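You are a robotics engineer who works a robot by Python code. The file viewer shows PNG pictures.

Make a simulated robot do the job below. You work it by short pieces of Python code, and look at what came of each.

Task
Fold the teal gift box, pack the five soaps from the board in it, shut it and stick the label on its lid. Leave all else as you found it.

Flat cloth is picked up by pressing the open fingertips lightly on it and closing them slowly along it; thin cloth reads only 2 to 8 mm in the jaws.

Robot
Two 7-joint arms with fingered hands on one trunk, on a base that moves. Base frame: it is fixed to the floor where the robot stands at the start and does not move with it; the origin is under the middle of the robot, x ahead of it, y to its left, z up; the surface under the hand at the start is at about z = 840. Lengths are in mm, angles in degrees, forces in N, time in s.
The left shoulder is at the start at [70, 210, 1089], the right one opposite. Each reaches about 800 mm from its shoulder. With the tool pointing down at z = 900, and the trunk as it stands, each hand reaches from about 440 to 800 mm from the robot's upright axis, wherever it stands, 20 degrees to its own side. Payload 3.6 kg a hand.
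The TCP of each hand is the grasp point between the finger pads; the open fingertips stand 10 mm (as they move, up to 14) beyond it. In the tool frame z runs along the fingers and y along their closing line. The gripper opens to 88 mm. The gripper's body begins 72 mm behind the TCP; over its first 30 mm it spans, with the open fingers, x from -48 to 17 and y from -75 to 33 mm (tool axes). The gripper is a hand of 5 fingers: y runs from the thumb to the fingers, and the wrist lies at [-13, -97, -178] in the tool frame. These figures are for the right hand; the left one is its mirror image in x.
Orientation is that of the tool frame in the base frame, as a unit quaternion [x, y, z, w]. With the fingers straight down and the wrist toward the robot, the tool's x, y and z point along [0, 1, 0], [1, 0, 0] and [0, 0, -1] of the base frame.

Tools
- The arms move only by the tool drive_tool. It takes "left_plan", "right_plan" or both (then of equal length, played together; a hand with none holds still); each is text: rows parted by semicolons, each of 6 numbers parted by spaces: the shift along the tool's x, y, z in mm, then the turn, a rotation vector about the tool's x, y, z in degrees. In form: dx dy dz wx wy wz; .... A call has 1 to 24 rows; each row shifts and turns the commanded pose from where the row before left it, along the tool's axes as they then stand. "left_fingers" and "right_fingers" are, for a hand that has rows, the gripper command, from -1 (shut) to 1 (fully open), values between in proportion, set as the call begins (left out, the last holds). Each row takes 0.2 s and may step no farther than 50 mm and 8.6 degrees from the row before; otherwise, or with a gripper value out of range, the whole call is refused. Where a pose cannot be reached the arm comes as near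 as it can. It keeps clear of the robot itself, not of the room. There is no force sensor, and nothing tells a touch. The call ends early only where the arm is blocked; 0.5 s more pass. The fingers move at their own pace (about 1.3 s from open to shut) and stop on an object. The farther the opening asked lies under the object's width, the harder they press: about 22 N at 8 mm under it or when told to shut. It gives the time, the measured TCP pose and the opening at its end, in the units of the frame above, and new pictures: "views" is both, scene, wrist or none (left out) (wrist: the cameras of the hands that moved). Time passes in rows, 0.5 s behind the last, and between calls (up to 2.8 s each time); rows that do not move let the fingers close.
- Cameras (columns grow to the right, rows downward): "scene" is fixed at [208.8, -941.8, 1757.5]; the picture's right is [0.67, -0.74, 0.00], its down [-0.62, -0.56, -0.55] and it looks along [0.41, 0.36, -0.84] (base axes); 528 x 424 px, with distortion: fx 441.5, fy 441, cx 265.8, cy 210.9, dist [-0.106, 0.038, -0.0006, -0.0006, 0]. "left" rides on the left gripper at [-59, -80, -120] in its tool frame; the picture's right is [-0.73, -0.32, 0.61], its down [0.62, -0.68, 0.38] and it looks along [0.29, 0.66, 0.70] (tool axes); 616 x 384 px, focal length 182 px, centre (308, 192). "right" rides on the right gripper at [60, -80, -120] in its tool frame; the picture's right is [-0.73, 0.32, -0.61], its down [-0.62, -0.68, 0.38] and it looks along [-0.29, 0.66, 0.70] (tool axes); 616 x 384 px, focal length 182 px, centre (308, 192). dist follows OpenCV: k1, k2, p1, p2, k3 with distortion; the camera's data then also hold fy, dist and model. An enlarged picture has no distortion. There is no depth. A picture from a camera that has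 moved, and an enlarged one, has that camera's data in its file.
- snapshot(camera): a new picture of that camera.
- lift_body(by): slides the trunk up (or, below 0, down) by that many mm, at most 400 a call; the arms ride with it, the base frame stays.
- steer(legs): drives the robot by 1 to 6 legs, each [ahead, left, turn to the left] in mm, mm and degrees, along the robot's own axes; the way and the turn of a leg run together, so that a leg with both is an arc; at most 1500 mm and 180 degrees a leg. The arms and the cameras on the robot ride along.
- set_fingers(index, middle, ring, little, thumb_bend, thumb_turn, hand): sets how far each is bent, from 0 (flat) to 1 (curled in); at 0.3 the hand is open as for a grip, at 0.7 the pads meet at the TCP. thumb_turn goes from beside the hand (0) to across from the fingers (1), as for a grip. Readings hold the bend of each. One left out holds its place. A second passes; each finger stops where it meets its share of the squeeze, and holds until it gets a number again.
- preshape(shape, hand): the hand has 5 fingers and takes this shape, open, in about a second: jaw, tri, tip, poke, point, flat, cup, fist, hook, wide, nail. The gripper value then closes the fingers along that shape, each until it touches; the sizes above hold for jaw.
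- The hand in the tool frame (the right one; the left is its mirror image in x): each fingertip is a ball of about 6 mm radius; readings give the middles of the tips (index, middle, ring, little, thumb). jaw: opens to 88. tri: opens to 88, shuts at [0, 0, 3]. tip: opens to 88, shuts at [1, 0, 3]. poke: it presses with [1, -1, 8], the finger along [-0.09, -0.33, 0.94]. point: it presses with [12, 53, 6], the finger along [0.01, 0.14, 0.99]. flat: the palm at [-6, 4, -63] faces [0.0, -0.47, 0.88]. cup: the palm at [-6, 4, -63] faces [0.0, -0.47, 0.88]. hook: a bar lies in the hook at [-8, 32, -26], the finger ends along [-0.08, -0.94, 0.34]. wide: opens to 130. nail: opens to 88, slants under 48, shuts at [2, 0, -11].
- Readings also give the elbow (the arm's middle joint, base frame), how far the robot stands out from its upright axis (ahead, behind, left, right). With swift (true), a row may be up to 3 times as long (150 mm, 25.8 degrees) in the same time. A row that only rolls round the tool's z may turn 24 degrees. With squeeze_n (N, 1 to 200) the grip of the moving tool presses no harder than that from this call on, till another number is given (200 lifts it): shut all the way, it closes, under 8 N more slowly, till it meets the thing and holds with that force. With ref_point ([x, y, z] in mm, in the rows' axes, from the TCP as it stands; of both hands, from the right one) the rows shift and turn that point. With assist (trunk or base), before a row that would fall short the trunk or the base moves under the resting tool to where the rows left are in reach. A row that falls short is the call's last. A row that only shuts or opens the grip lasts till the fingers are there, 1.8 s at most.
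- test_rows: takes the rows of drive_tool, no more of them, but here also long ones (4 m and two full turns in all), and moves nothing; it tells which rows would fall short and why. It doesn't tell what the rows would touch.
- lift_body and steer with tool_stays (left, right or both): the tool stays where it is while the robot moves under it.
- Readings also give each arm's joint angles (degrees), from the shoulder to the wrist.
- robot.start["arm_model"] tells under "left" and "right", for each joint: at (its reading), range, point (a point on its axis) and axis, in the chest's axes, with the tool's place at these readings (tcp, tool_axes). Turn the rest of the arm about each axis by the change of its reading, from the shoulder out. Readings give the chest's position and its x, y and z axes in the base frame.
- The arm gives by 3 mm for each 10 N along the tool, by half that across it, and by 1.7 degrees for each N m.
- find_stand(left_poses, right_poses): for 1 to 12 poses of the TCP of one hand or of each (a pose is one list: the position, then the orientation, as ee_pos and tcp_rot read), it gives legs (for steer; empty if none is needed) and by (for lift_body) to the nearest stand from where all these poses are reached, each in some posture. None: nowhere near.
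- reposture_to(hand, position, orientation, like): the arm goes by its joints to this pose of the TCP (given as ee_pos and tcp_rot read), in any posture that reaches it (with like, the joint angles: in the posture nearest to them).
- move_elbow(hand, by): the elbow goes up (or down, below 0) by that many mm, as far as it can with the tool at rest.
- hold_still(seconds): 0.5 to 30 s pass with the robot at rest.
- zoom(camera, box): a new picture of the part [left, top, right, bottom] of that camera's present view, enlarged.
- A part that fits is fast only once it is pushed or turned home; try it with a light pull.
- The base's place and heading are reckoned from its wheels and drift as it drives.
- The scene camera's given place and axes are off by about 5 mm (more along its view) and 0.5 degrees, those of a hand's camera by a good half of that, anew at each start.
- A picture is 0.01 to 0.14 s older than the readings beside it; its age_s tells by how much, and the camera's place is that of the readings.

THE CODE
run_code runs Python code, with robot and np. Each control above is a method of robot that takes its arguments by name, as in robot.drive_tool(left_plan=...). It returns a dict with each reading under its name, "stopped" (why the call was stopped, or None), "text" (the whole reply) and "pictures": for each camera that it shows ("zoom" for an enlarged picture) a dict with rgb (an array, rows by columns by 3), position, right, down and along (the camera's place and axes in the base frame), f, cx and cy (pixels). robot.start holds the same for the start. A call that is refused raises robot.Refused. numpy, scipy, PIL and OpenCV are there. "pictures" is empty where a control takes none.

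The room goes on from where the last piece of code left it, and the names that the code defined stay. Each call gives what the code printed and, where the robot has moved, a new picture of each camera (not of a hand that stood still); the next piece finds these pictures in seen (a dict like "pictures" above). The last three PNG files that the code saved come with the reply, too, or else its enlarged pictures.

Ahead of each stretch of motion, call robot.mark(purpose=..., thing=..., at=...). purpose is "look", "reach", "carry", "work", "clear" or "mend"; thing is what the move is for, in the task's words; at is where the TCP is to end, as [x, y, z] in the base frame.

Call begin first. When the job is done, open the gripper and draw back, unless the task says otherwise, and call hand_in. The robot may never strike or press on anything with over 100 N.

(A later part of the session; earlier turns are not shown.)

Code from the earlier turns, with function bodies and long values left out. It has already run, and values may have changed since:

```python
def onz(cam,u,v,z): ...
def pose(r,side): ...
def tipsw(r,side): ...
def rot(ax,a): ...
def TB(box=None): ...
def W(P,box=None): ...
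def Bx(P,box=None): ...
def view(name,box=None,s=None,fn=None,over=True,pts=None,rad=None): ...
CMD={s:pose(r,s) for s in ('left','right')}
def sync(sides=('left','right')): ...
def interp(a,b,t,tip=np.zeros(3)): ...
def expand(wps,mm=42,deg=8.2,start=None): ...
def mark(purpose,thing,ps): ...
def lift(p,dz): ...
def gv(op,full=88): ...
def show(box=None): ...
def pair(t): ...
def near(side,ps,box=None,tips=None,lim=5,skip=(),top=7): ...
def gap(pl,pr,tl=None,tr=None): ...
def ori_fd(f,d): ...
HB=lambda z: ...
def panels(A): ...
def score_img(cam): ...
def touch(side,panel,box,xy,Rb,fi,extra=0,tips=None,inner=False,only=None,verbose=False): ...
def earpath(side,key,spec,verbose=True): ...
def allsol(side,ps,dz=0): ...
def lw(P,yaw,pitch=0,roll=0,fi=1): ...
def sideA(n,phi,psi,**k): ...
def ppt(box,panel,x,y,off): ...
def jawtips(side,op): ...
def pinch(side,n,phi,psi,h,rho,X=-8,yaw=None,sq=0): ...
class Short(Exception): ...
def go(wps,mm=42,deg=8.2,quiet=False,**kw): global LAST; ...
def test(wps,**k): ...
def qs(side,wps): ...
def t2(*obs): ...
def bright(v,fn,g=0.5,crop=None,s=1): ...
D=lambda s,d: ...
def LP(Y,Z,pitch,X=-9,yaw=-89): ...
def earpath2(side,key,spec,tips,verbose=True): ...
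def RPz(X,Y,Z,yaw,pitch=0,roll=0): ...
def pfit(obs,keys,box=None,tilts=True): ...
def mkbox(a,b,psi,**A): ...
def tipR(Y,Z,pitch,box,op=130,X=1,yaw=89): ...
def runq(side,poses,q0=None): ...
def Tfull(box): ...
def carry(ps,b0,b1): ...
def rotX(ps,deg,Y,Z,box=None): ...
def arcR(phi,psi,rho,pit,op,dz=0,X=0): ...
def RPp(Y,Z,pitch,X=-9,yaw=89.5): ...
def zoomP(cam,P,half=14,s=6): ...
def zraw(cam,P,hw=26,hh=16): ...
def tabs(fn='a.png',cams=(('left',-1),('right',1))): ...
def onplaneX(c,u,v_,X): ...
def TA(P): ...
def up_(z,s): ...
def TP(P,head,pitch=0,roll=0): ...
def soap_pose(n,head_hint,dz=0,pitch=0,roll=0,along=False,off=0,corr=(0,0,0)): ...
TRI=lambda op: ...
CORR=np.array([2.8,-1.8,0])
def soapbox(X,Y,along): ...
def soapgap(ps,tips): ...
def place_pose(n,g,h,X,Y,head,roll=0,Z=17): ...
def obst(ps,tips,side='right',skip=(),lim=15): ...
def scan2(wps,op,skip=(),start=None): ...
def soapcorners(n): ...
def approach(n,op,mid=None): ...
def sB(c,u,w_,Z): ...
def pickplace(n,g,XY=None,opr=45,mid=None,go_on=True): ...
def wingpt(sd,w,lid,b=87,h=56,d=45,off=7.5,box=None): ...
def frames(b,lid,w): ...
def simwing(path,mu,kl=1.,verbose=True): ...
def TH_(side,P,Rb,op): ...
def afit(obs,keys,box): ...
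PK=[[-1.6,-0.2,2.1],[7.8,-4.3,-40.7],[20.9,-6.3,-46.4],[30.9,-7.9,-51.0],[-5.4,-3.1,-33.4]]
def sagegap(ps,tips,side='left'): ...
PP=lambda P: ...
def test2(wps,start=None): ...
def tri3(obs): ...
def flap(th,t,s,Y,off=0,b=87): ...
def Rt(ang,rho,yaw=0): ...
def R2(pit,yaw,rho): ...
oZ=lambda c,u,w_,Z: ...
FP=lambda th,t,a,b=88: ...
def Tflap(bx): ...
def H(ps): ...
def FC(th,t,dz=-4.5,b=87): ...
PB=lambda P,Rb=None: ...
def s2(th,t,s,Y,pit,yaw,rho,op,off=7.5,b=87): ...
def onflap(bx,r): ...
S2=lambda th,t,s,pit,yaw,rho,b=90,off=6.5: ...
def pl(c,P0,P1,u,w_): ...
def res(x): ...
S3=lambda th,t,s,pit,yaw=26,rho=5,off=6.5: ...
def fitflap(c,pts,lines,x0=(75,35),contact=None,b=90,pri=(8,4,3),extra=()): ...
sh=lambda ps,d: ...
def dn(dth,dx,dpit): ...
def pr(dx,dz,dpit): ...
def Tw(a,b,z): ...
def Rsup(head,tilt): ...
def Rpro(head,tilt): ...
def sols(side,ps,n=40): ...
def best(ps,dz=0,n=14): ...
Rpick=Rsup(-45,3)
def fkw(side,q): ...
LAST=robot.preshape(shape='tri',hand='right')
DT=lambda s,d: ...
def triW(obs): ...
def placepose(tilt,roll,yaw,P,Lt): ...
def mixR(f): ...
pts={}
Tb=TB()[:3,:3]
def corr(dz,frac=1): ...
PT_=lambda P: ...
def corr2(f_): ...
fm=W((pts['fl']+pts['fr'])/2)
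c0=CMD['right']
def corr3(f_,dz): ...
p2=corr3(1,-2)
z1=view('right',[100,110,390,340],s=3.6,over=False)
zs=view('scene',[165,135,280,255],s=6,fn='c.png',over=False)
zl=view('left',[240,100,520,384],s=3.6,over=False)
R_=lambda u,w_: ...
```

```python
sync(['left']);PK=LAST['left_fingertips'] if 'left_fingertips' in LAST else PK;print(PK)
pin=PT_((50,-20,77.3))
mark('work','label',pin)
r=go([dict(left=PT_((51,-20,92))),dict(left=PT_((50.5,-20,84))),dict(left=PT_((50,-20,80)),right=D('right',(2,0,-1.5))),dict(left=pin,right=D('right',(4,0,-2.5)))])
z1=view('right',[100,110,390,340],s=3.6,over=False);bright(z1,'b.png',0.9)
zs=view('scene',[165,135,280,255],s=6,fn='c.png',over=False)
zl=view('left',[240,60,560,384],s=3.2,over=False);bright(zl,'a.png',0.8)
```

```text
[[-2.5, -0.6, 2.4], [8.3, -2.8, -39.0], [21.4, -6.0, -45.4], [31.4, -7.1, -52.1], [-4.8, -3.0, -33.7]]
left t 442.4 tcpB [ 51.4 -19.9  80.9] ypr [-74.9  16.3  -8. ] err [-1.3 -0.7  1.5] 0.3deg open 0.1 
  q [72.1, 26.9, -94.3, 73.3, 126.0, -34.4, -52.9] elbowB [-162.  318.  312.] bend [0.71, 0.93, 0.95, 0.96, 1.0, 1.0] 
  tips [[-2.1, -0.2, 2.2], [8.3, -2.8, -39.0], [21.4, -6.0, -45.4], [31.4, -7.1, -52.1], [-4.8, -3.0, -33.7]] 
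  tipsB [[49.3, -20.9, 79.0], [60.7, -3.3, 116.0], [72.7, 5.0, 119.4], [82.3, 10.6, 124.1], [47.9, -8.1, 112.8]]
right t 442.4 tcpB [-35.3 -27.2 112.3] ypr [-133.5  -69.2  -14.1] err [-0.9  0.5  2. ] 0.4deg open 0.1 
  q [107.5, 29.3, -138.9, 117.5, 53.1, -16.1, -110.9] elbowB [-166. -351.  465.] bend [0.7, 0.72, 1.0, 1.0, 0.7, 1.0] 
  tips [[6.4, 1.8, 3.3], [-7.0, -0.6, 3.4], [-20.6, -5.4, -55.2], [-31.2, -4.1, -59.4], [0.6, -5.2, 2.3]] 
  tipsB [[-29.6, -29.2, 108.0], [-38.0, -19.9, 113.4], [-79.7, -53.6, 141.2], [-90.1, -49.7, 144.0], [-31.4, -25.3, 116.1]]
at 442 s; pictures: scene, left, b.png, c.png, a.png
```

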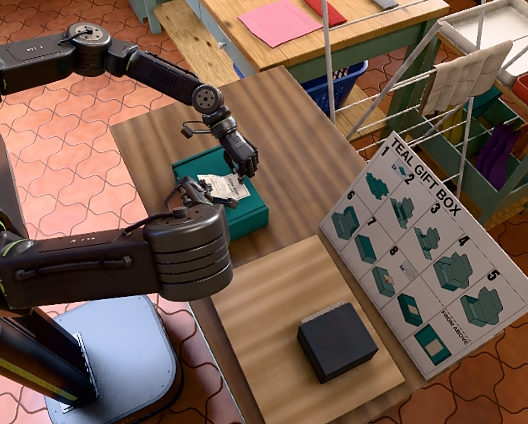

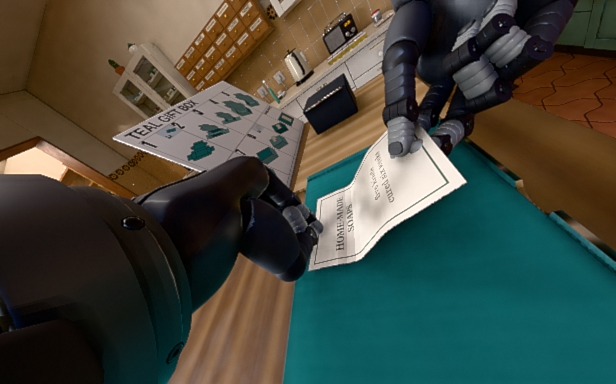

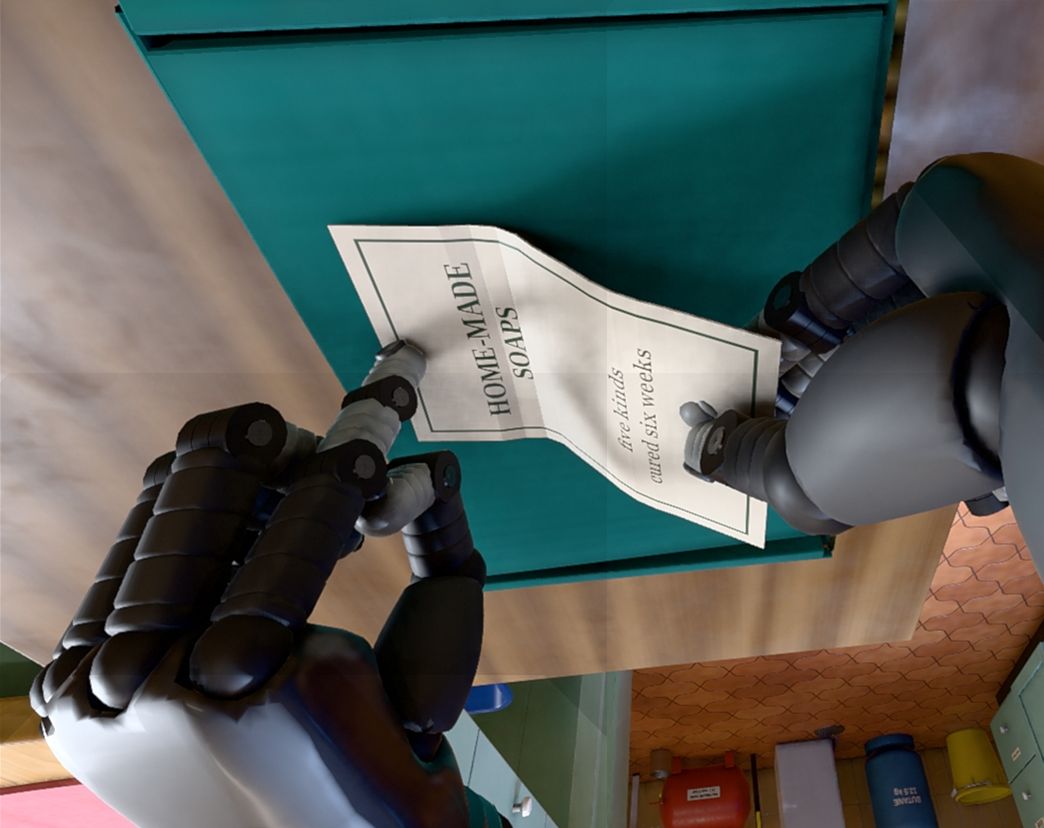

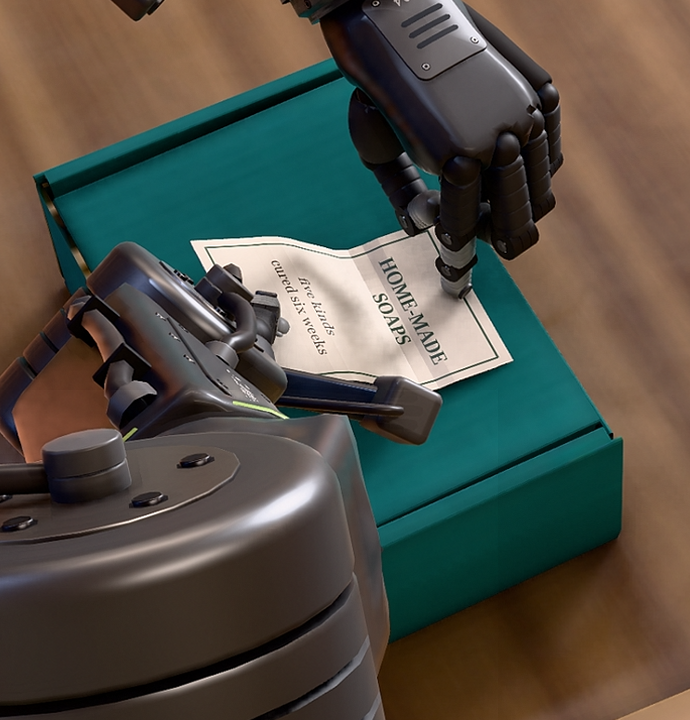

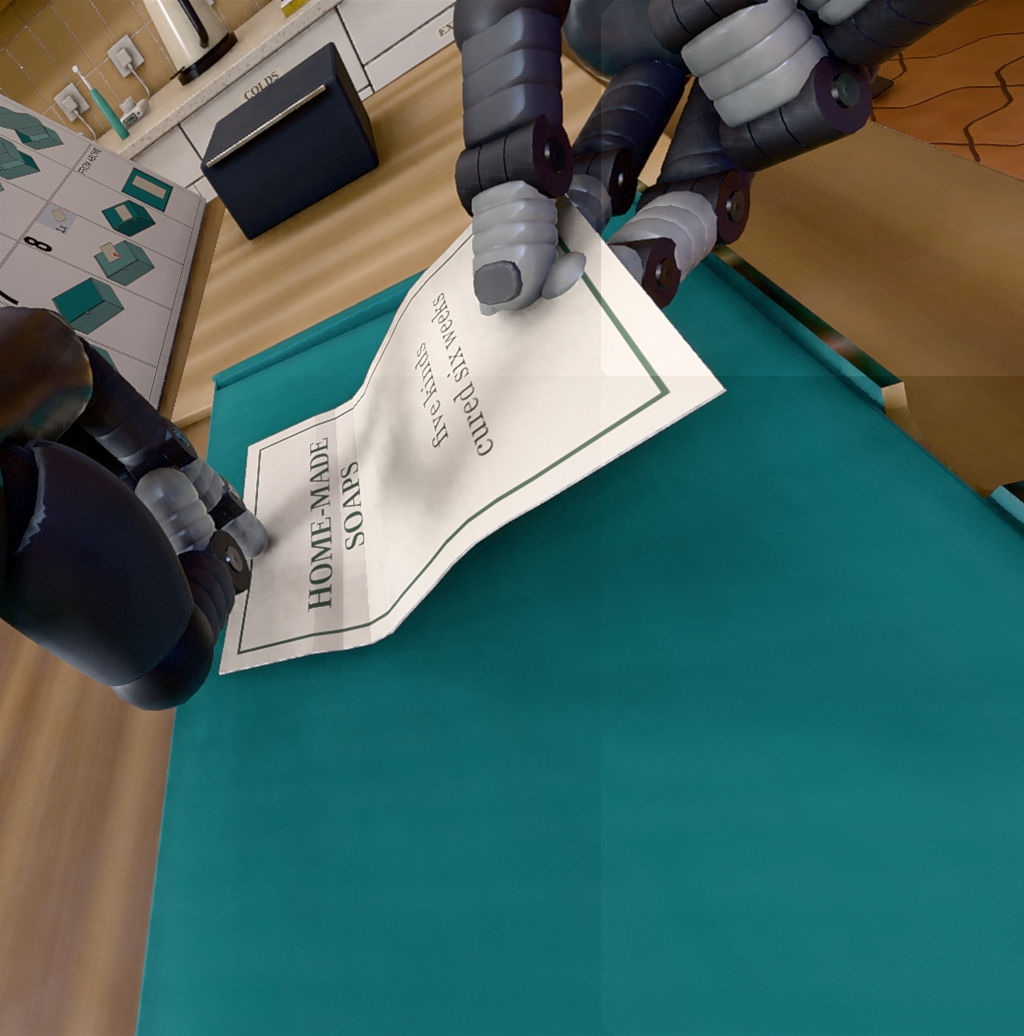

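```python
R_=lambda u,w_:(z1,u+9,w_+4,0)
for k,o in dict(fl=[R_(417,441),(zl,220,673,0)],fr=[R_(328,226),(zs,514,361,1),(zl,248,447,0)]).items():
    pts[k],e=tri3(o);print(k,pts[k],e)
print('scene edges',[sB(zs,u,w_,72.8).round(1).tolist() for u,w_ in [(514,361),(445,387),(470,291),(365,245),(405,231)]])
c0=CMD['right']
outw=[dict(right=D('right',(0,0,2)),n=2),dict(right=D('right',(-14,-3,3))),dict(right=D('right',(-38,-10,3)),mm=14),dict(right=D('right',(-62,-30,12)))]
for x in outw: print(near('right',x['right'],None,TRI(16),lim=12))
print(test(outw))
```

```text
fl [57.5 13.8 74.4] 0.1
fr [ 55.1 -62.6  71.5] 1.1
scene edges [[55.5, -62.2, 72.8], [26.3, -60.5, 72.8], [55.5, -23.8, 72.8], [28.7, 16.7, 72.8], [45.9, 15.4, 72.8]]
middle1/lid 3, middle2/lid 4, middle1/t 5, middle2/t 5, middle1/f 5, middle2/f 6, middletip/lid 6
middle2/lid 7, middletip/lid 7, index1/lid 8, middle2/f 8, middle2/t 8, index2/lid 9, indextip/lid 9
index2/f 12, indextip/f 12

right 6 rows: every row is in reach
True
at 442 s; pictures: scene
```

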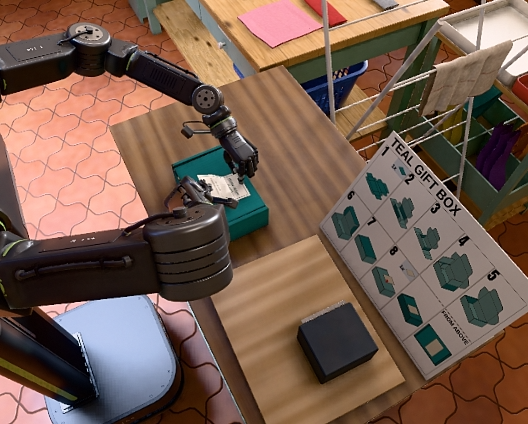

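```python
mark('clear','label',outw[-1]['right'])
r=go(outw,right_fingers=gv(16))
zs=view('scene',[165,135,280,255],s=6,fn='c.png',over=False)
zl=view('left',[240,60,560,384],s=3.2,over=False);bright(zl,'a.png',0.8)
z1=view('right',[100,110,390,340],s=3.6,over=False);bright(z1,'b.png',0.9)
```

```text
right t 445.3 tcpB [-96.6 -58.  123.8] ypr [-133.5  -69.2  -14.1] err [-0.2 -0.3  1.5] 0.4deg open 14.6 
  q [105.1, 43.7, -134.7, 132.5, 47.0, -27.2, -113.1] elbowB [-204. -415.  440.] bend [0.63, 0.63, 0.95, 0.96, 0.63, 1.0] 
  tips [[6.6, 13.8, 4.2], [-8.0, 13.8, 2.2], [-20.9, -5.8, -46.7], [-30.9, -6.5, -51.9], [0.7, -14.1, 2.9]] 
  tipsB [[-95.2, -60.7, 108.2], [-106.6, -52.4, 112.5], [-136.1, -77.9, 150.2], [-145.9, -75.0, 155.0], [-88.7, -54.9, 135.4]]
at 445 s; pictures: scene, right, c.png, a.png, b.png
```

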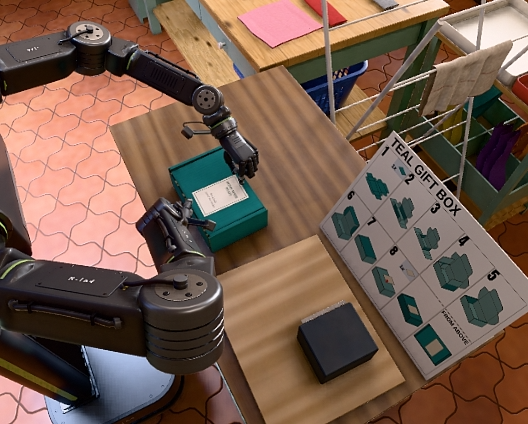

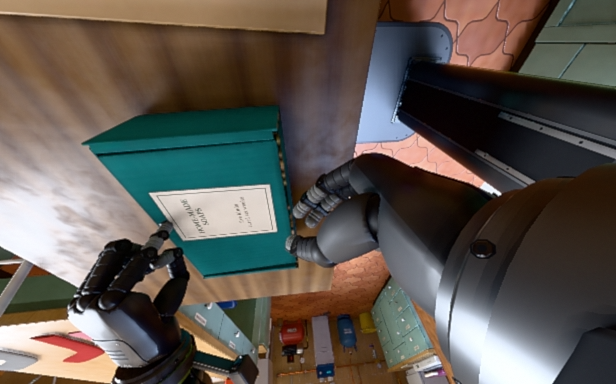

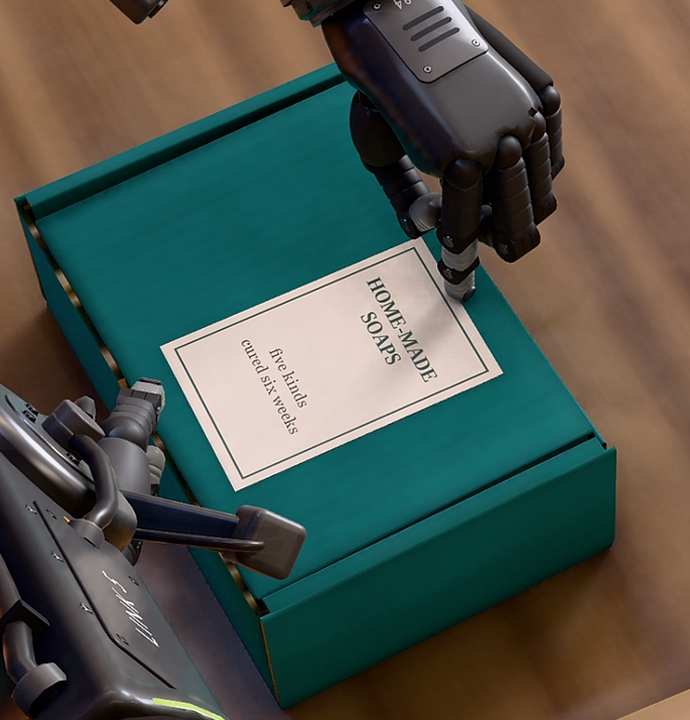

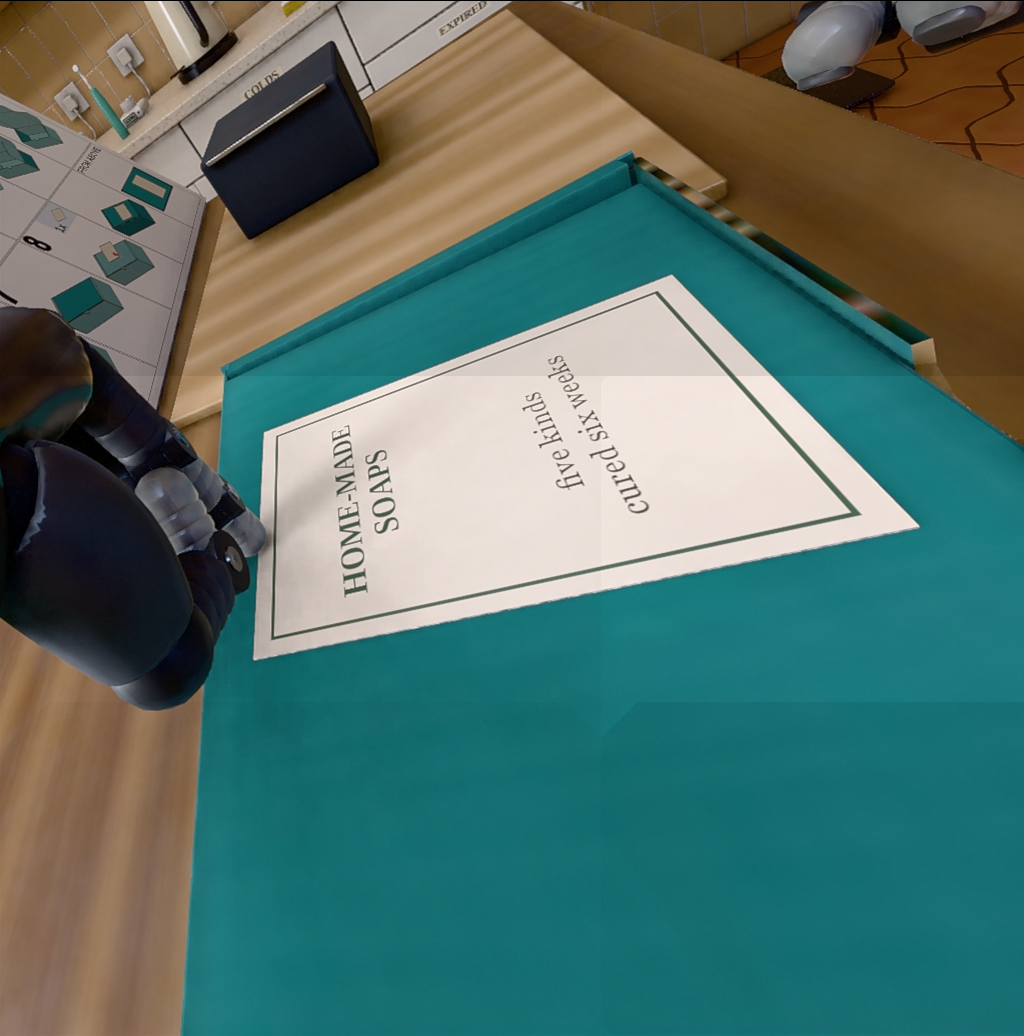

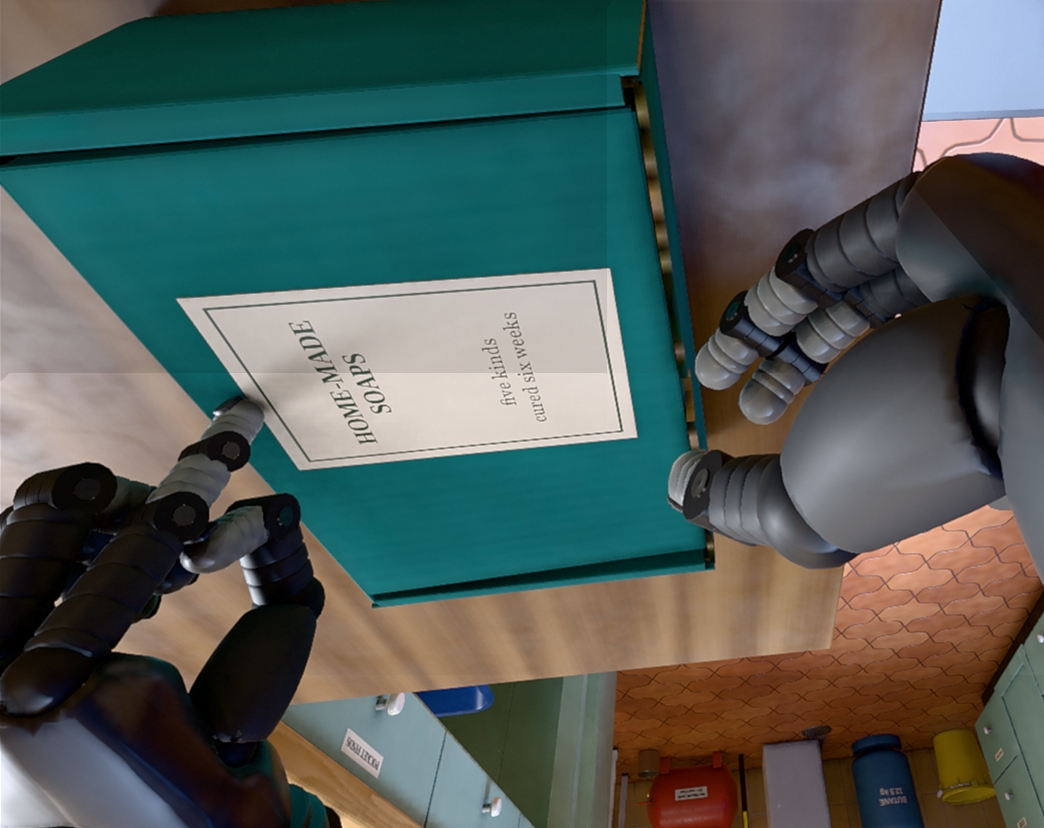

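```python
bxn=pfit([(z1,640+9,76+4,'oR',-75,-184,1.5),(z1,714+9,569+4,'oL',-75,184,1.5),(z1,374+9,606+4,'oL',75,184,1.5),(zl,222,368,'oR',75,-184,1.5),(zl,632,153,'oR',-75,-184,1.5)],[]);show(bxn)
print('scene outer',[Bx(onz(zs,u,w_,839.8+73.5)+CORR,bxn).round(1).tolist() for u,w_ in [(14,199),(616,447),(262,617)]])
Ls=np.array([Bx(onz(zs,u,w_,839.8+72)+CORR,bxn) for u,w_ in [(160,346),(235,491),(503,373),(421,237)]]);print(Ls.round(1),Ls.mean(0).round(1))
Lr=np.array([tri3([(z1,a[0]+9,a[1]+4,0),(zl,*b,0),(zs,*c,1)])[0] for a,b,c in [((637,437),(919,527),(160,346)),((610,268),(673,275),(235,491)),((177,299),(264,433),(503,373)),((299,469),(254,659),(421,237))]])
Lr=Bx(W(Lr),bxn);print(Lr.round(1),Lr.mean(0).round(1),'yaw',np.degrees(np.arctan2(*((Lr[2]+Lr[3]-Lr[0]-Lr[1])[[1,0]]))).round(1))
print('left tip',Bx(tipsw(r,'left')[0],bxn).round(1))
```

```text
res mm [1.3 1.  1.1 2.5 4.4]
a 168.9 b -398.8 rel.psi 2.8 {'f': 90.4, 'efL': 90.0, 'efR': 90.0, 'b': 90, 'lid': 90, 'wL': 91, 'wR': 89.5, 'ebL': 90.0, 'ebR': 90.0, 'oL': 88.7, 'sL': 90.0, 'iL': 90.0, 't': 90, 'tiltr': 0.0, 'tilt': 0.0, 'oR': 89.4, 'sR': 90.0, 'iR': 90.0, 'tiltl': 0.0}
scene outer [[-71.2, 113.1, 73.5], [76.9, -115.1, 73.5], [-72.5, -112.5, 73.5]]
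[[-51.7  17.6  72. ]
 [-56.4 -57.6  72. ]
 [ 57.3 -62.2  72. ]
 [ 61.9  12.6  72. ]] [  2.8 -22.4  72. ]
[[-52.7  20.   68.7]
 [-57.3 -56.   67.9]
 [ 57.3 -62.9  72. ]
 [ 61.   13.2  72.4]] [  2.1 -21.5  70.2] yaw -3.4
left tip [ 60.6 -20.9  78.8]
at 445 s; pictures: none, as the robot has not moved
```

```python
BOX=bxn;sync(['right']);Tb=TB()[:3,:3]
RbT=Tb.T@CMD['left'][1];e0=Bx(pose(r,'left')[0])-Bx(CMD['left'][0]);print('err now',e0.round(1))
def lab(x,y): return np.array([1.5,-21.5])+rot('z',-3)[:2,:2]@np.array([x,y])
def presses(pts_):
    w=[]
    for x,y in pts_:
        X,Y=lab(x,y);Z=79.2+(X-60)*0.033
        w+=[dict(left=PT_((X,Y,Z+8))),dict(left=PT_((X,Y,Z-3.8))),dict(left=PT_((X,Y,Z-3.8))),dict(left=PT_((X,Y,Z+8)))]
    return w
order=[(38,0),(0,0),(-38,0),(-38,25),(0,25),(38,25),(38,-25),(0,-25),(-38,-25)]
rest=D('right',(-15,-135,45))
w1=[dict(left=lift(CMD['left'],11),right=D('right',(-6,-30,12)))]+presses(order[:3]);w1[1]['right']=D('right',(-10,-65,24));w1[2]['right']=D('right',(-13,-100,35));w1[3]['right']=rest
ex=expand(w1[:-1]+[w1[-1]]+presses(order[3:]));print(len(ex['left']),min(gap(a,b,PK,TRI(88))[0] for a,b in zip(ex['left'],ex['right'])),obst(rest,TRI(88),lim=30),near('right',ex['right'][0],None,TRI(50),lim=15))
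print({near('left',p,None,PK,lim=8) and 1 for p in ex['left']},[near('left',p,None,PK,lim=10) for p in ex['left'][2::12]])
test2(w1);print(*runq('left',[x['left'] for x in presses(order)[1::4]]))
```

```text
err now [-0.8 -1.2  1.6]
38 131 {} 
{'', 1} ['indextip/lid -5, index2/lid 5', 'indextip/lid -6, index2/lid 2', 'indextip/lid 7']
13 rows: right hand would fall short: row 4 (row 4: joint 3, 7 at its end (1 is at the shoulder); short by 7.0 mm and 0.0 degrees; another posture of the arm reaches the last pose; with assist the robot looks for a place from which the rows are in reach)
[[  74.   28.  -99.   78.  127.  -30.  -51.]
 [  77.   31. -105.   89.  122.  -23.  -44.]
 [  82.   34. -113.   98.  117.  -15.  -35.]
 [  80.   38. -110.  100.  118.  -18.  -39.]
 [  76.   35. -102.   90.  123.  -25.  -47.]
 [  73.   31.  -97.   79.  127.  -32.  -53.]
 [  75.   24.  -99.   76.  125.  -29.  -48.]
 [  78.   27. -106.   87.  121.  -21.  -40.]
 [  83.   29. -115.   97.  116.  -12.  -31.]] 0.19008255307986133
at 445 s; pictures: scene
```

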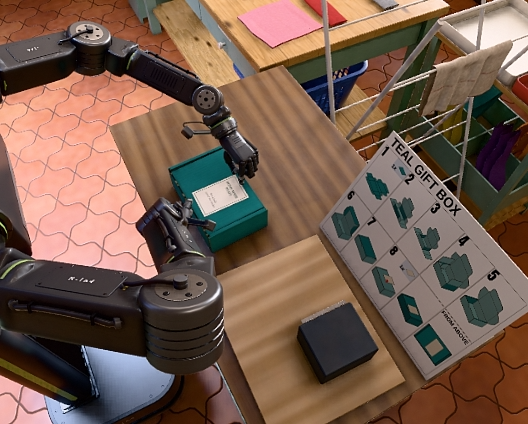

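```python
p0=CMD['right']
for d,t in [((-13,-95,33),0),((-15,-110,45),0.2),((-15,-120,45),0.35),((-20,-135,50),0.5)]:
    P=D('right',d)[0]
    Rm=interp(p0,(P,Rpick),t)[1]
    print(d,t,P.round(0)); test2([dict(right=(P,Rm))])
print(LAST['text'])
```

```text
(-13, -95, 33) 0 [ 449. -556.  997.]
3 rows: every row is in reach
(-15, -110, 45) 0.2 [ 443. -569. 1009.]
3 rows: right hand would fall short: row 3 (row 3: joint 4 at its end (1 is at the shoulder); short by 19.0 mm and 3.0 degrees; the last pose is in reach with the trunk moved by 50.0 mm; with assist the robot looks for a place from which the rows are in reach)
(-15, -120, 45) 0.35 [ 440. -579. 1009.]
5 rows: right hand would fall short: row 4, 5 (row 4: joint 4 at its end (1 is at the shoulder); short by 28.0 mm and 7.0 degrees; the last pose is in reach with the trunk moved by 100.0 mm; with assist the robot looks for a place from which the rows are in reach)
(-20, -135, 50) 0.5 [ 430. -592. 1014.]
6 rows: right hand would fall short: row 3, 4, 5, 6 (row 3: joint 4 at its end (1 is at the shoulder); short by 9.0 mm and 3.0 degrees; the last pose is in reach with the trunk moved by 100.0 mm; with assist the robot looks for a place from which the rows are in reach)
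t: 445.3
left_ee_pos: [642.8, -485.1, 920.8]
left_tcp_rot: [0.987, -0.034, -0.075, 0.138]
left_opening: 0.1
left_shape: poke
left_bend: [0.71, 0.93, 0.95, 0.96, 1.0, 1.0]
left_fingertips: [[-1.6, 1.7, 3.0], [8.3, -2.8, -39.0], [21.4, -6.0, -45.4], [31.4, -7.1, -52.1], [-4.8, -3.0, -33.7]]
left_joint angles: [73.6, 26.8, -96.4, 73.5, 128.5, -33.5, -53.8]
left_elbow: [562.0, -93.9, 1157.1]
right_ee_pos: [490.4, -469.0, 963.6]
right_tcp_rot: [0.657, -0.49, 0.212, -0.532]
right_opening: 14.6
right_shape: tri
right_bend: [0.63, 0.63, 0.95, 0.96, 0.63, 1.0]
right_fingertips: [[6.6, 13.8, 4.2], [-8.0, 13.8, 2.2], [-20.9, -5.8, -46.7], [-30.9, -6.5, -51.9], [0.7, -14.1, 2.9]]
right_joint angles: [105.1, 43.7, -134.7, 132.5, 47.0, -27.2, -113.1]
right_elbow: [266.0, -766.7, 1279.7]
right joints allow a turn about the tool's z of: [20.0, -60.0]
trunk travel left (down, up): [-774.0, 166.0]
robot x, y, heading: [127.0, -278.4, -20.6]
stands out: [617.0, 267.0, 393.0, 483.0]
chest position: [128.2, -276.8, 1237.0]
chest axes: [[0.9358, -0.3524, -0.0028], [0.3524, 0.9358, 0.0003], [0.0025, -0.0013, 1.0]]
at 445 s; pictures: scene
```

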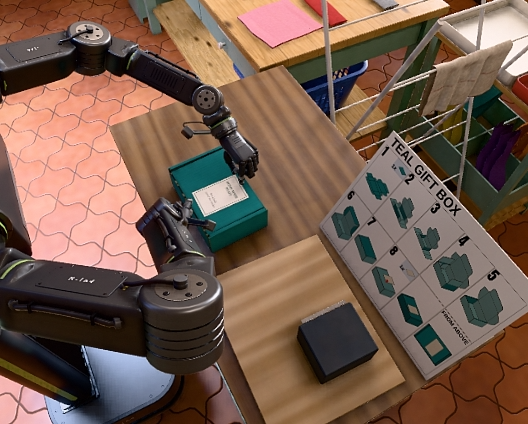

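```python
r=robot.snapshot(camera='scene')
from PIL import Image
Image.fromarray(r['pictures']['scene']['rgb']).resize((1056,848),Image.LANCZOS).save('s.png')
view('scene',[165,135,280,255],s=6,fn='c.png',over=False)
```

```text
at 445 s; pictures: s.png, c.png
```

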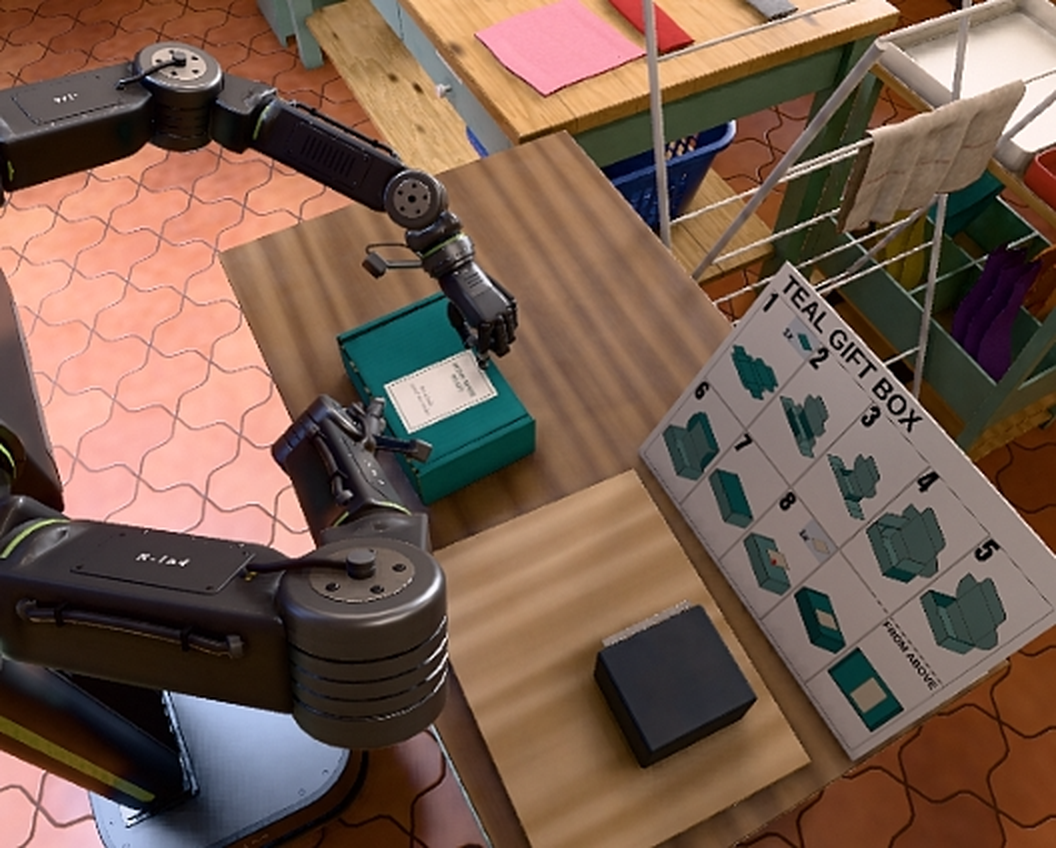

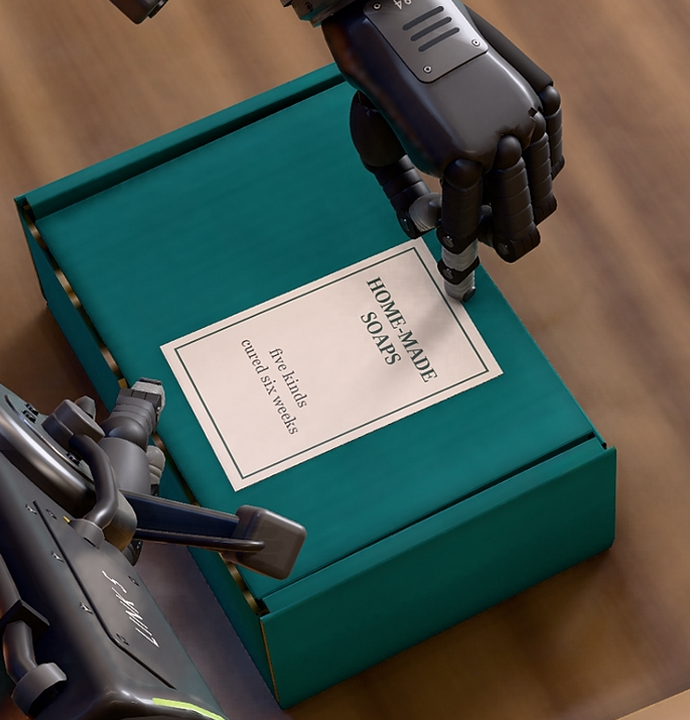

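```python
order=[(38,0),(0,0),(-38,0),(-38,25),(0,25),(38,25),(38,-25),(0,-25),(-38,-25)]
order=[(38,0),(0,0),(-38,0),(-38,-25),(0,-25),(38,-25),(38,25),(0,25),(-38,25)]
rest=D('right',(-10,-95,33))
w=[dict(left=lift(CMD['left'],11))]+presses(order[:3])
p0=CMD['right']
for i,t in enumerate((0.22,0.5,0.78,1.0)): w[i]['right']=interp(p0,rest,t)
ok=test2(w)
print(test([dict(left=x['left']) for x in presses(order[3:])]) if 0 else '')
if ok:
    mark('work','label',w[-2]['left'])
    r=go(w,right_fingers=1.0)
    print(r['text'][:700])
    view('scene',[165,135,280,255],s=6,fn='c.png',over=False)
```

```text
13 rows: every row is in reach

left t 448.6 tcpB [-33.3 -20.   84.9] ypr [-77.7  15.7  -7.9] err [ 0.4 -1.1 -1.2] 0.4deg open 0.1 
  q [84.1, 34.2, -113.6, 100.4, 116.1, -14.7, -32.6] elbowB [-140.  366.  358.] bend [0.71, 0.93, 0.95, 0.96, 1.0, 1.0] 
  tips [[-2.6, -1.1, 2.9], [8.3, -2.8, -39.0], [21.4, -6.0, -45.4], [31.4, -7.1, -52.1], [-4.8, -3.0, -33.7]] 
  tipsB [[-36.3, -20.3, 82.2], [-23.1, -4.2, 120.2], [-10.7, 3.4, 123.6], [-0.8, 8.5, 128.3], [-36.2, -8.3, 116.9]]
right t 448.6 tcpB [ -95.7 -145.   155.6] ypr [-135.9  -69.2  -14.3] err [ 2.5 -1.  -1.2] 0.3deg open 79.5 
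  q [113.1, 69.3, -136.4, 135.3, 80.8, -32.2, -159.9] elbowB [-326. -476.  427.] bend [0.32, 0.3, 0.95, 0.96, 0.35, 0.97] 
  tips [[6.3, 49.2, 1.7], [-8.3, 50.0, 3.6], [-20.9, -5.8, -46.7], [-30.9, -6.5, -51.9], [0.8, -50.2, 0.5]] 
  tipsB [[-110.8, -152.2, 108.9], [-119.8, -140.7, 111.1], [-135.9, -163.3, 182.1], [-145.5, -160.0, 186.9], [-74.0, -141.1, 200.7]]
t: 448.6
left_ee_pos: [551.5, -458.0, 924.7]
left_tcp_rot: [0.988, -0.037, -0.075, 0.133]
left_opening: 0.1
left_shape: poke
left_bend: [0.71, 0.93, 0.95, 0.96, 1.0, 1.0]
left_fingertips: [[-2.6, -1.1, 2.9], [8.3, -2.8, -39.0], [21.4, -6.0, -45.4], [31.4, -7.1, -52.1], [-4.8, -3.0, -33.7]]
left_joint angles: [84.1, 34.2, -113.6, 100.4, 116.1, -14.7, -32.6]
left_elbow: [566.8, -57.4, 1197.7]
right_ee_pos: [454.1, -558.2, 995.4]
right_tcp_rot: [0.657, -0.49, 0.21, -0.533]
right_opening: 79.5
right_shape: tri
right_bend: [0.32, 0.3, 0.95, 0.96, 0.35, 0.97]
right_fingertips: [[6.3, 49.2, 1.7], [-8.3, 50.0, 3.6], [-20.9, -5.8, -46.7], [-30.9, -6.5, -51.9], [0.8, -50.2, 0.5]]
right_joint angles: [
at 450 s; pictures: scene, right, left, c.png
```

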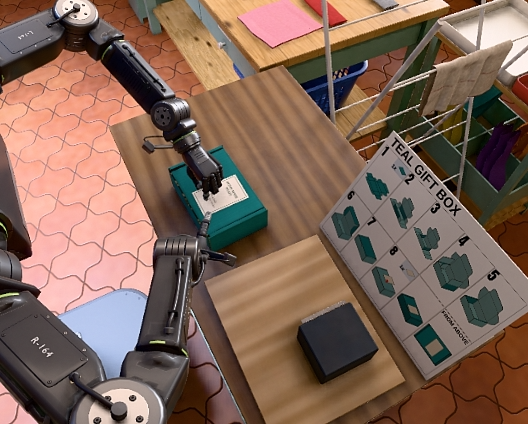

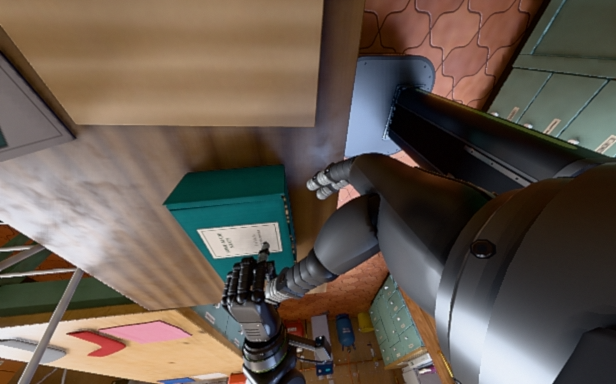

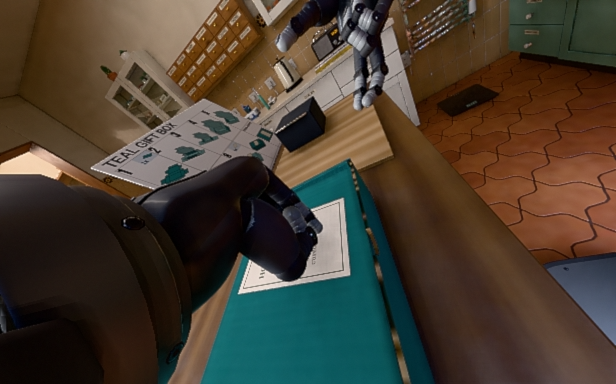

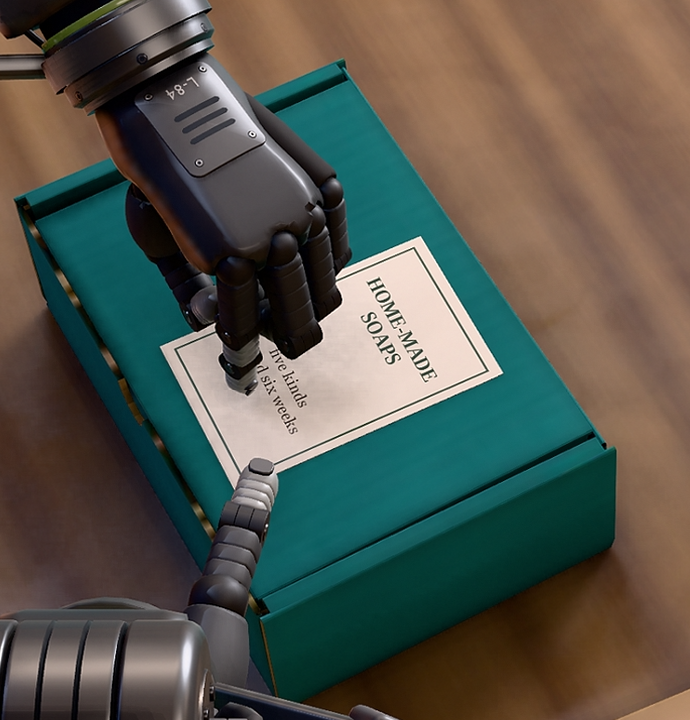

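```python
w=presses(order[3:])
if test2(w):
    mark('work','label',w[-2]['left'])
    r=go(w)
    view('scene',[165,135,280,255],s=6,fn='c.png',over=False)
```

```text
25 rows: every row is in reach
left t 458.6 tcpB [-33.    5.3  86.5] ypr [-77.7  15.7  -7.9] err [-0.6 -0.8  0.3] 0.4deg open 0.1 
  q [80.5, 39.2, -109.1, 101.6, 114.8, -18.6, -35.4] elbowB [-157.  390.  352.] bend [0.71, 0.93, 0.95, 0.96, 1.0, 1.0] 
  tips [[-2.6, -1.1, 2.9], [8.3, -2.8, -39.0], [21.4, -6.0, -45.4], [31.4, -7.1, -52.1], [-4.8, -3.0, -33.7]] 
  tipsB [[-36.0, 4.9, 83.8], [-22.9, 21.1, 121.8], [-10.5, 28.7, 125.2], [-0.6, 33.8, 129.9], [-36.0, 17.0, 118.5]]
at 460 s; pictures: scene, left, c.png
```

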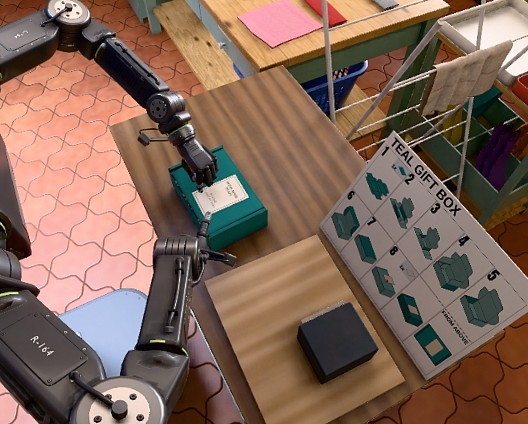

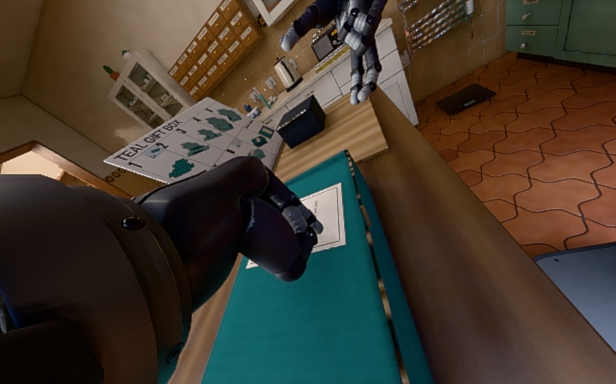

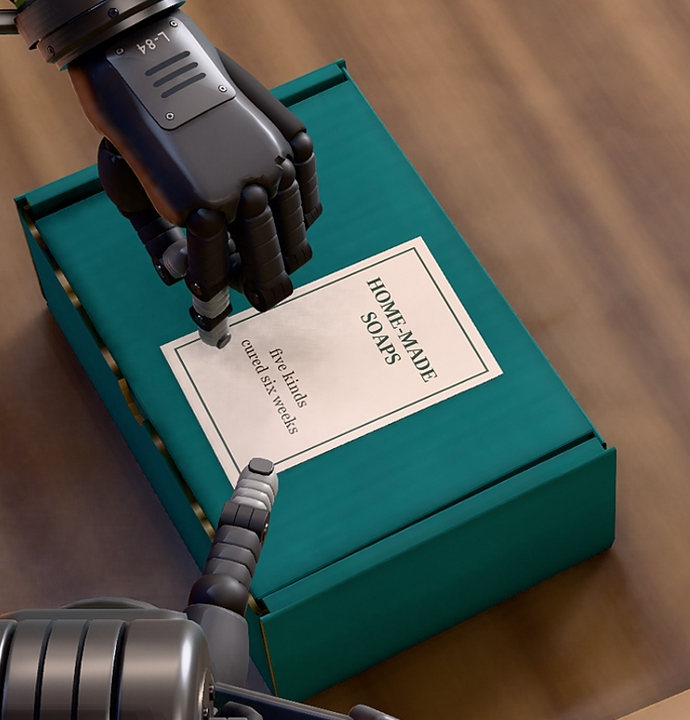

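```python
X,Y=lab(-47,30);Z=79.2+(X-60)*0.033
w=[dict(left=PT_((X,Y,Z+5))),dict(left=PT_((X,Y,Z-3.8)))]
print(X,Y,Z)
mark('work','label',w[-1]['left'])
r=go(w)
view('scene',[165,135,280,255],s=6,fn='c.png',over=False)
```

```text
-43.86550944617665 10.918675986055575 75.77243818827617
left t 461.5 tcpB [-41.1  10.2  77.8] ypr [-77.6  15.9  -7.7] err [ 0.  -1.4  3.7] 0.3deg open 0.1 
  q [79.2, 40.4, -109.5, 102.7, 113.5, -17.4, -35.8] elbowB [-161.  397.  343.] bend [0.71, 0.93, 0.95, 0.96, 1.0, 1.0] 
  tips [[-2.6, -1.1, 2.9], [8.3, -2.8, -39.0], [21.4, -6.0, -45.4], [31.4, -7.1, -52.1], [-4.8, -3.0, -33.7]] 
  tipsB [[-44.1, 9.8, 75.1], [-31.1, 26.1, 113.1], [-18.8, 33.8, 116.6], [-8.9, 38.9, 121.3], [-44.2, 21.9, 109.7]]
at 463 s; pictures: scene, left, c.png
```

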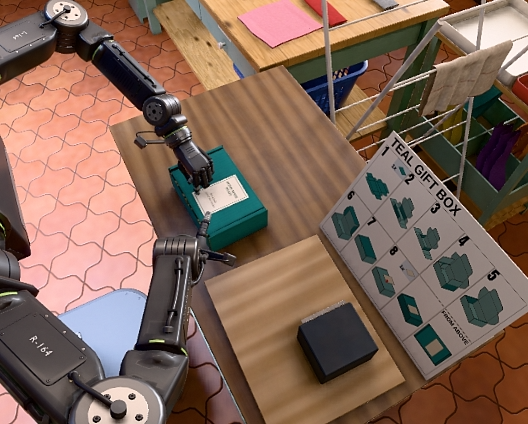

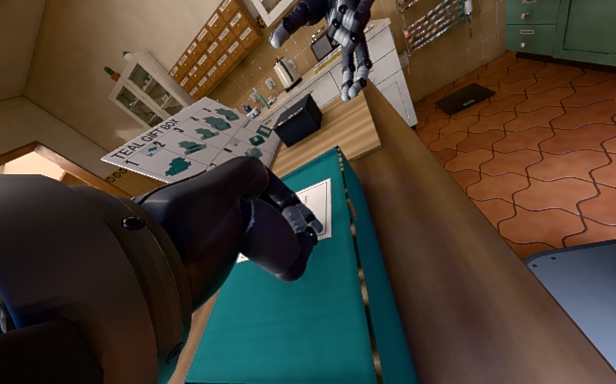

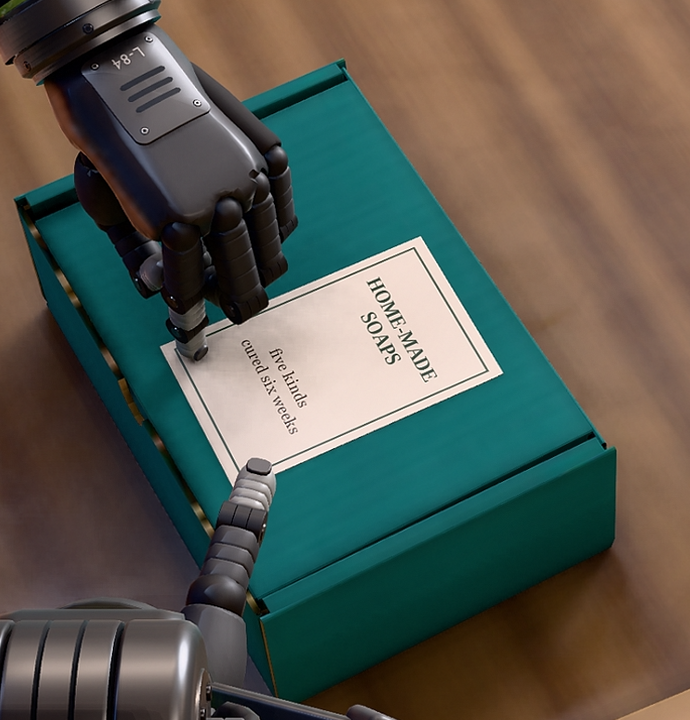

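```python
def firm(pts_):
    w=[]
    for x,y in pts_:
        X,Y=lab(x,y);Z=79.2+(X-60)*0.033
        w+=[dict(left=PT_((X,Y,Z+6)),mm=49),dict(left=PT_((X,Y,Z-4.5))),dict(left=PT_((X,Y,Z-4.5)),n=2),dict(left=PT_((X,Y,Z+7)))]
    return w
w=[dict(left=lift(CMD['left'],11))]+firm([(0,30),(47,30),(47,-30),(0,-30),(-47,-30)])
if test2(w):
    mark('work','label',w[-2]['left'])
    r=go(w)
    view('scene',[165,135,280,255],s=6,fn='c.png',over=False)
```

```text
27 rows: every row is in reach
left t 472.2 tcpB [-45.1 -49.2  83.6] ypr [-77.7  15.8  -7.8] err [-0.8 -0.9 -1.2] 0.3deg open 0.1 
  q [88.3, 28.0, -119.7, 100.9, 111.2, -8.4, -22.4] elbowB [-127.  335.  375.] bend [0.71, 0.93, 0.95, 0.96, 1.0, 1.0] 
  tips [[-1.5, 1.3, 3.3], [8.3, -2.8, -39.0], [21.4, -6.0, -45.4], [31.4, -7.1, -52.1], [-4.8, -3.0, -33.7]] 
  tipsB [[-46.4, -51.7, 81.0], [-35.0, -33.4, 118.9], [-22.6, -25.8, 122.3], [-12.7, -20.7, 127.1], [-48.1, -37.5, 115.6]]
at 474 s; pictures: scene, left, c.png
```

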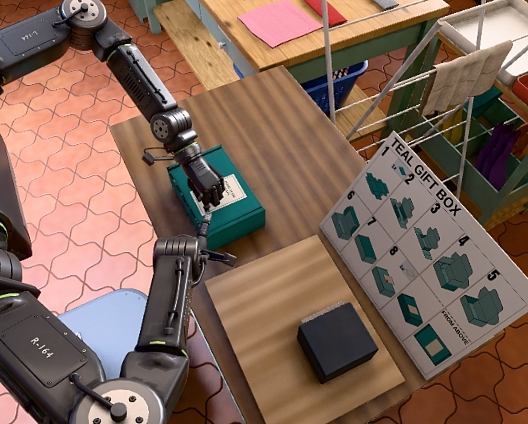

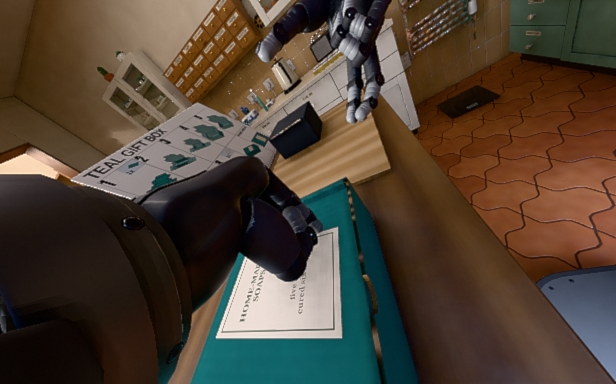

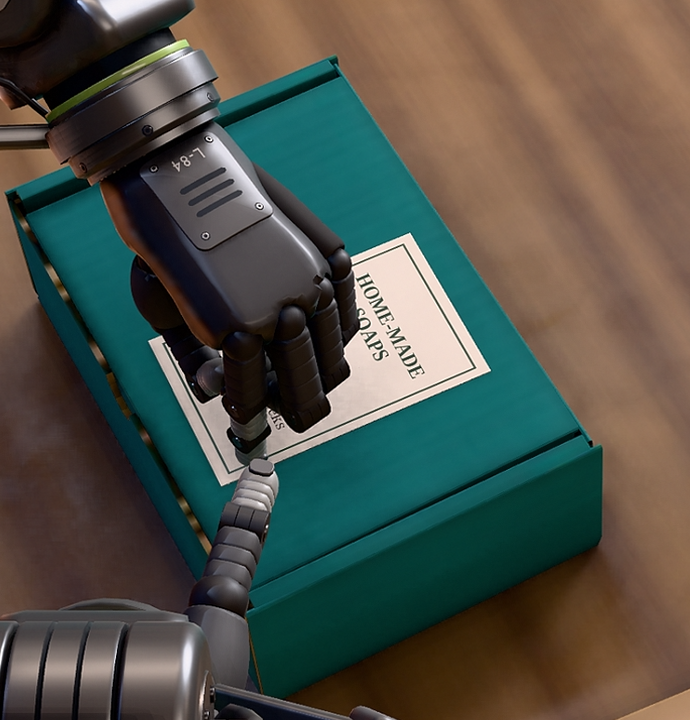

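```python
w=[dict(left=PT_((-42,-40,112))),dict(left=PT_((-25,20,160))),dict(left=PT_((10,160,195)))]
if test2(w):
    mark('clear','label',w[-1]['left'])
    r=go(w,left_fingers=1.0)
    print(r['left_shape'],r['left_opening'])
    if r['left_opening']<60:
        r=robot.preshape(shape='jaw',hand='left');LAST=r
        print(r['left_shape'],r['left_opening'])
    view('scene',[165,135,280,255],s=6,fn='c.png',over=False)
```

```text
7 rows: every row is in reach
left t 478.0 tcpB [ 10.1 162.  197.9] ypr [-77.7  15.9  -7.8] err [-2.6  1.3  0.8] 0.2deg open 0.1 
  q [85.5, 60.8, -95.3, 99.0, 133.3, -47.1, -54.6] elbowB [-224.  474.  388.] bend [0.71, 0.93, 0.95, 0.96, 1.0, 1.0] 
  tips [[-1.5, 1.3, 3.3], [8.3, -2.8, -39.0], [21.4, -6.0, -45.4], [31.4, -7.1, -52.1], [-4.8, -3.0, -33.7]] 
  tipsB [[8.8, 159.5, 195.3], [20.2, 177.9, 233.2], [32.6, 185.5, 236.6], [42.4, 190.7, 241.3], [7.1, 173.8, 229.8]]
poke 0.1
jaw 80.2
at 481 s; pictures: scene, left, c.png
```

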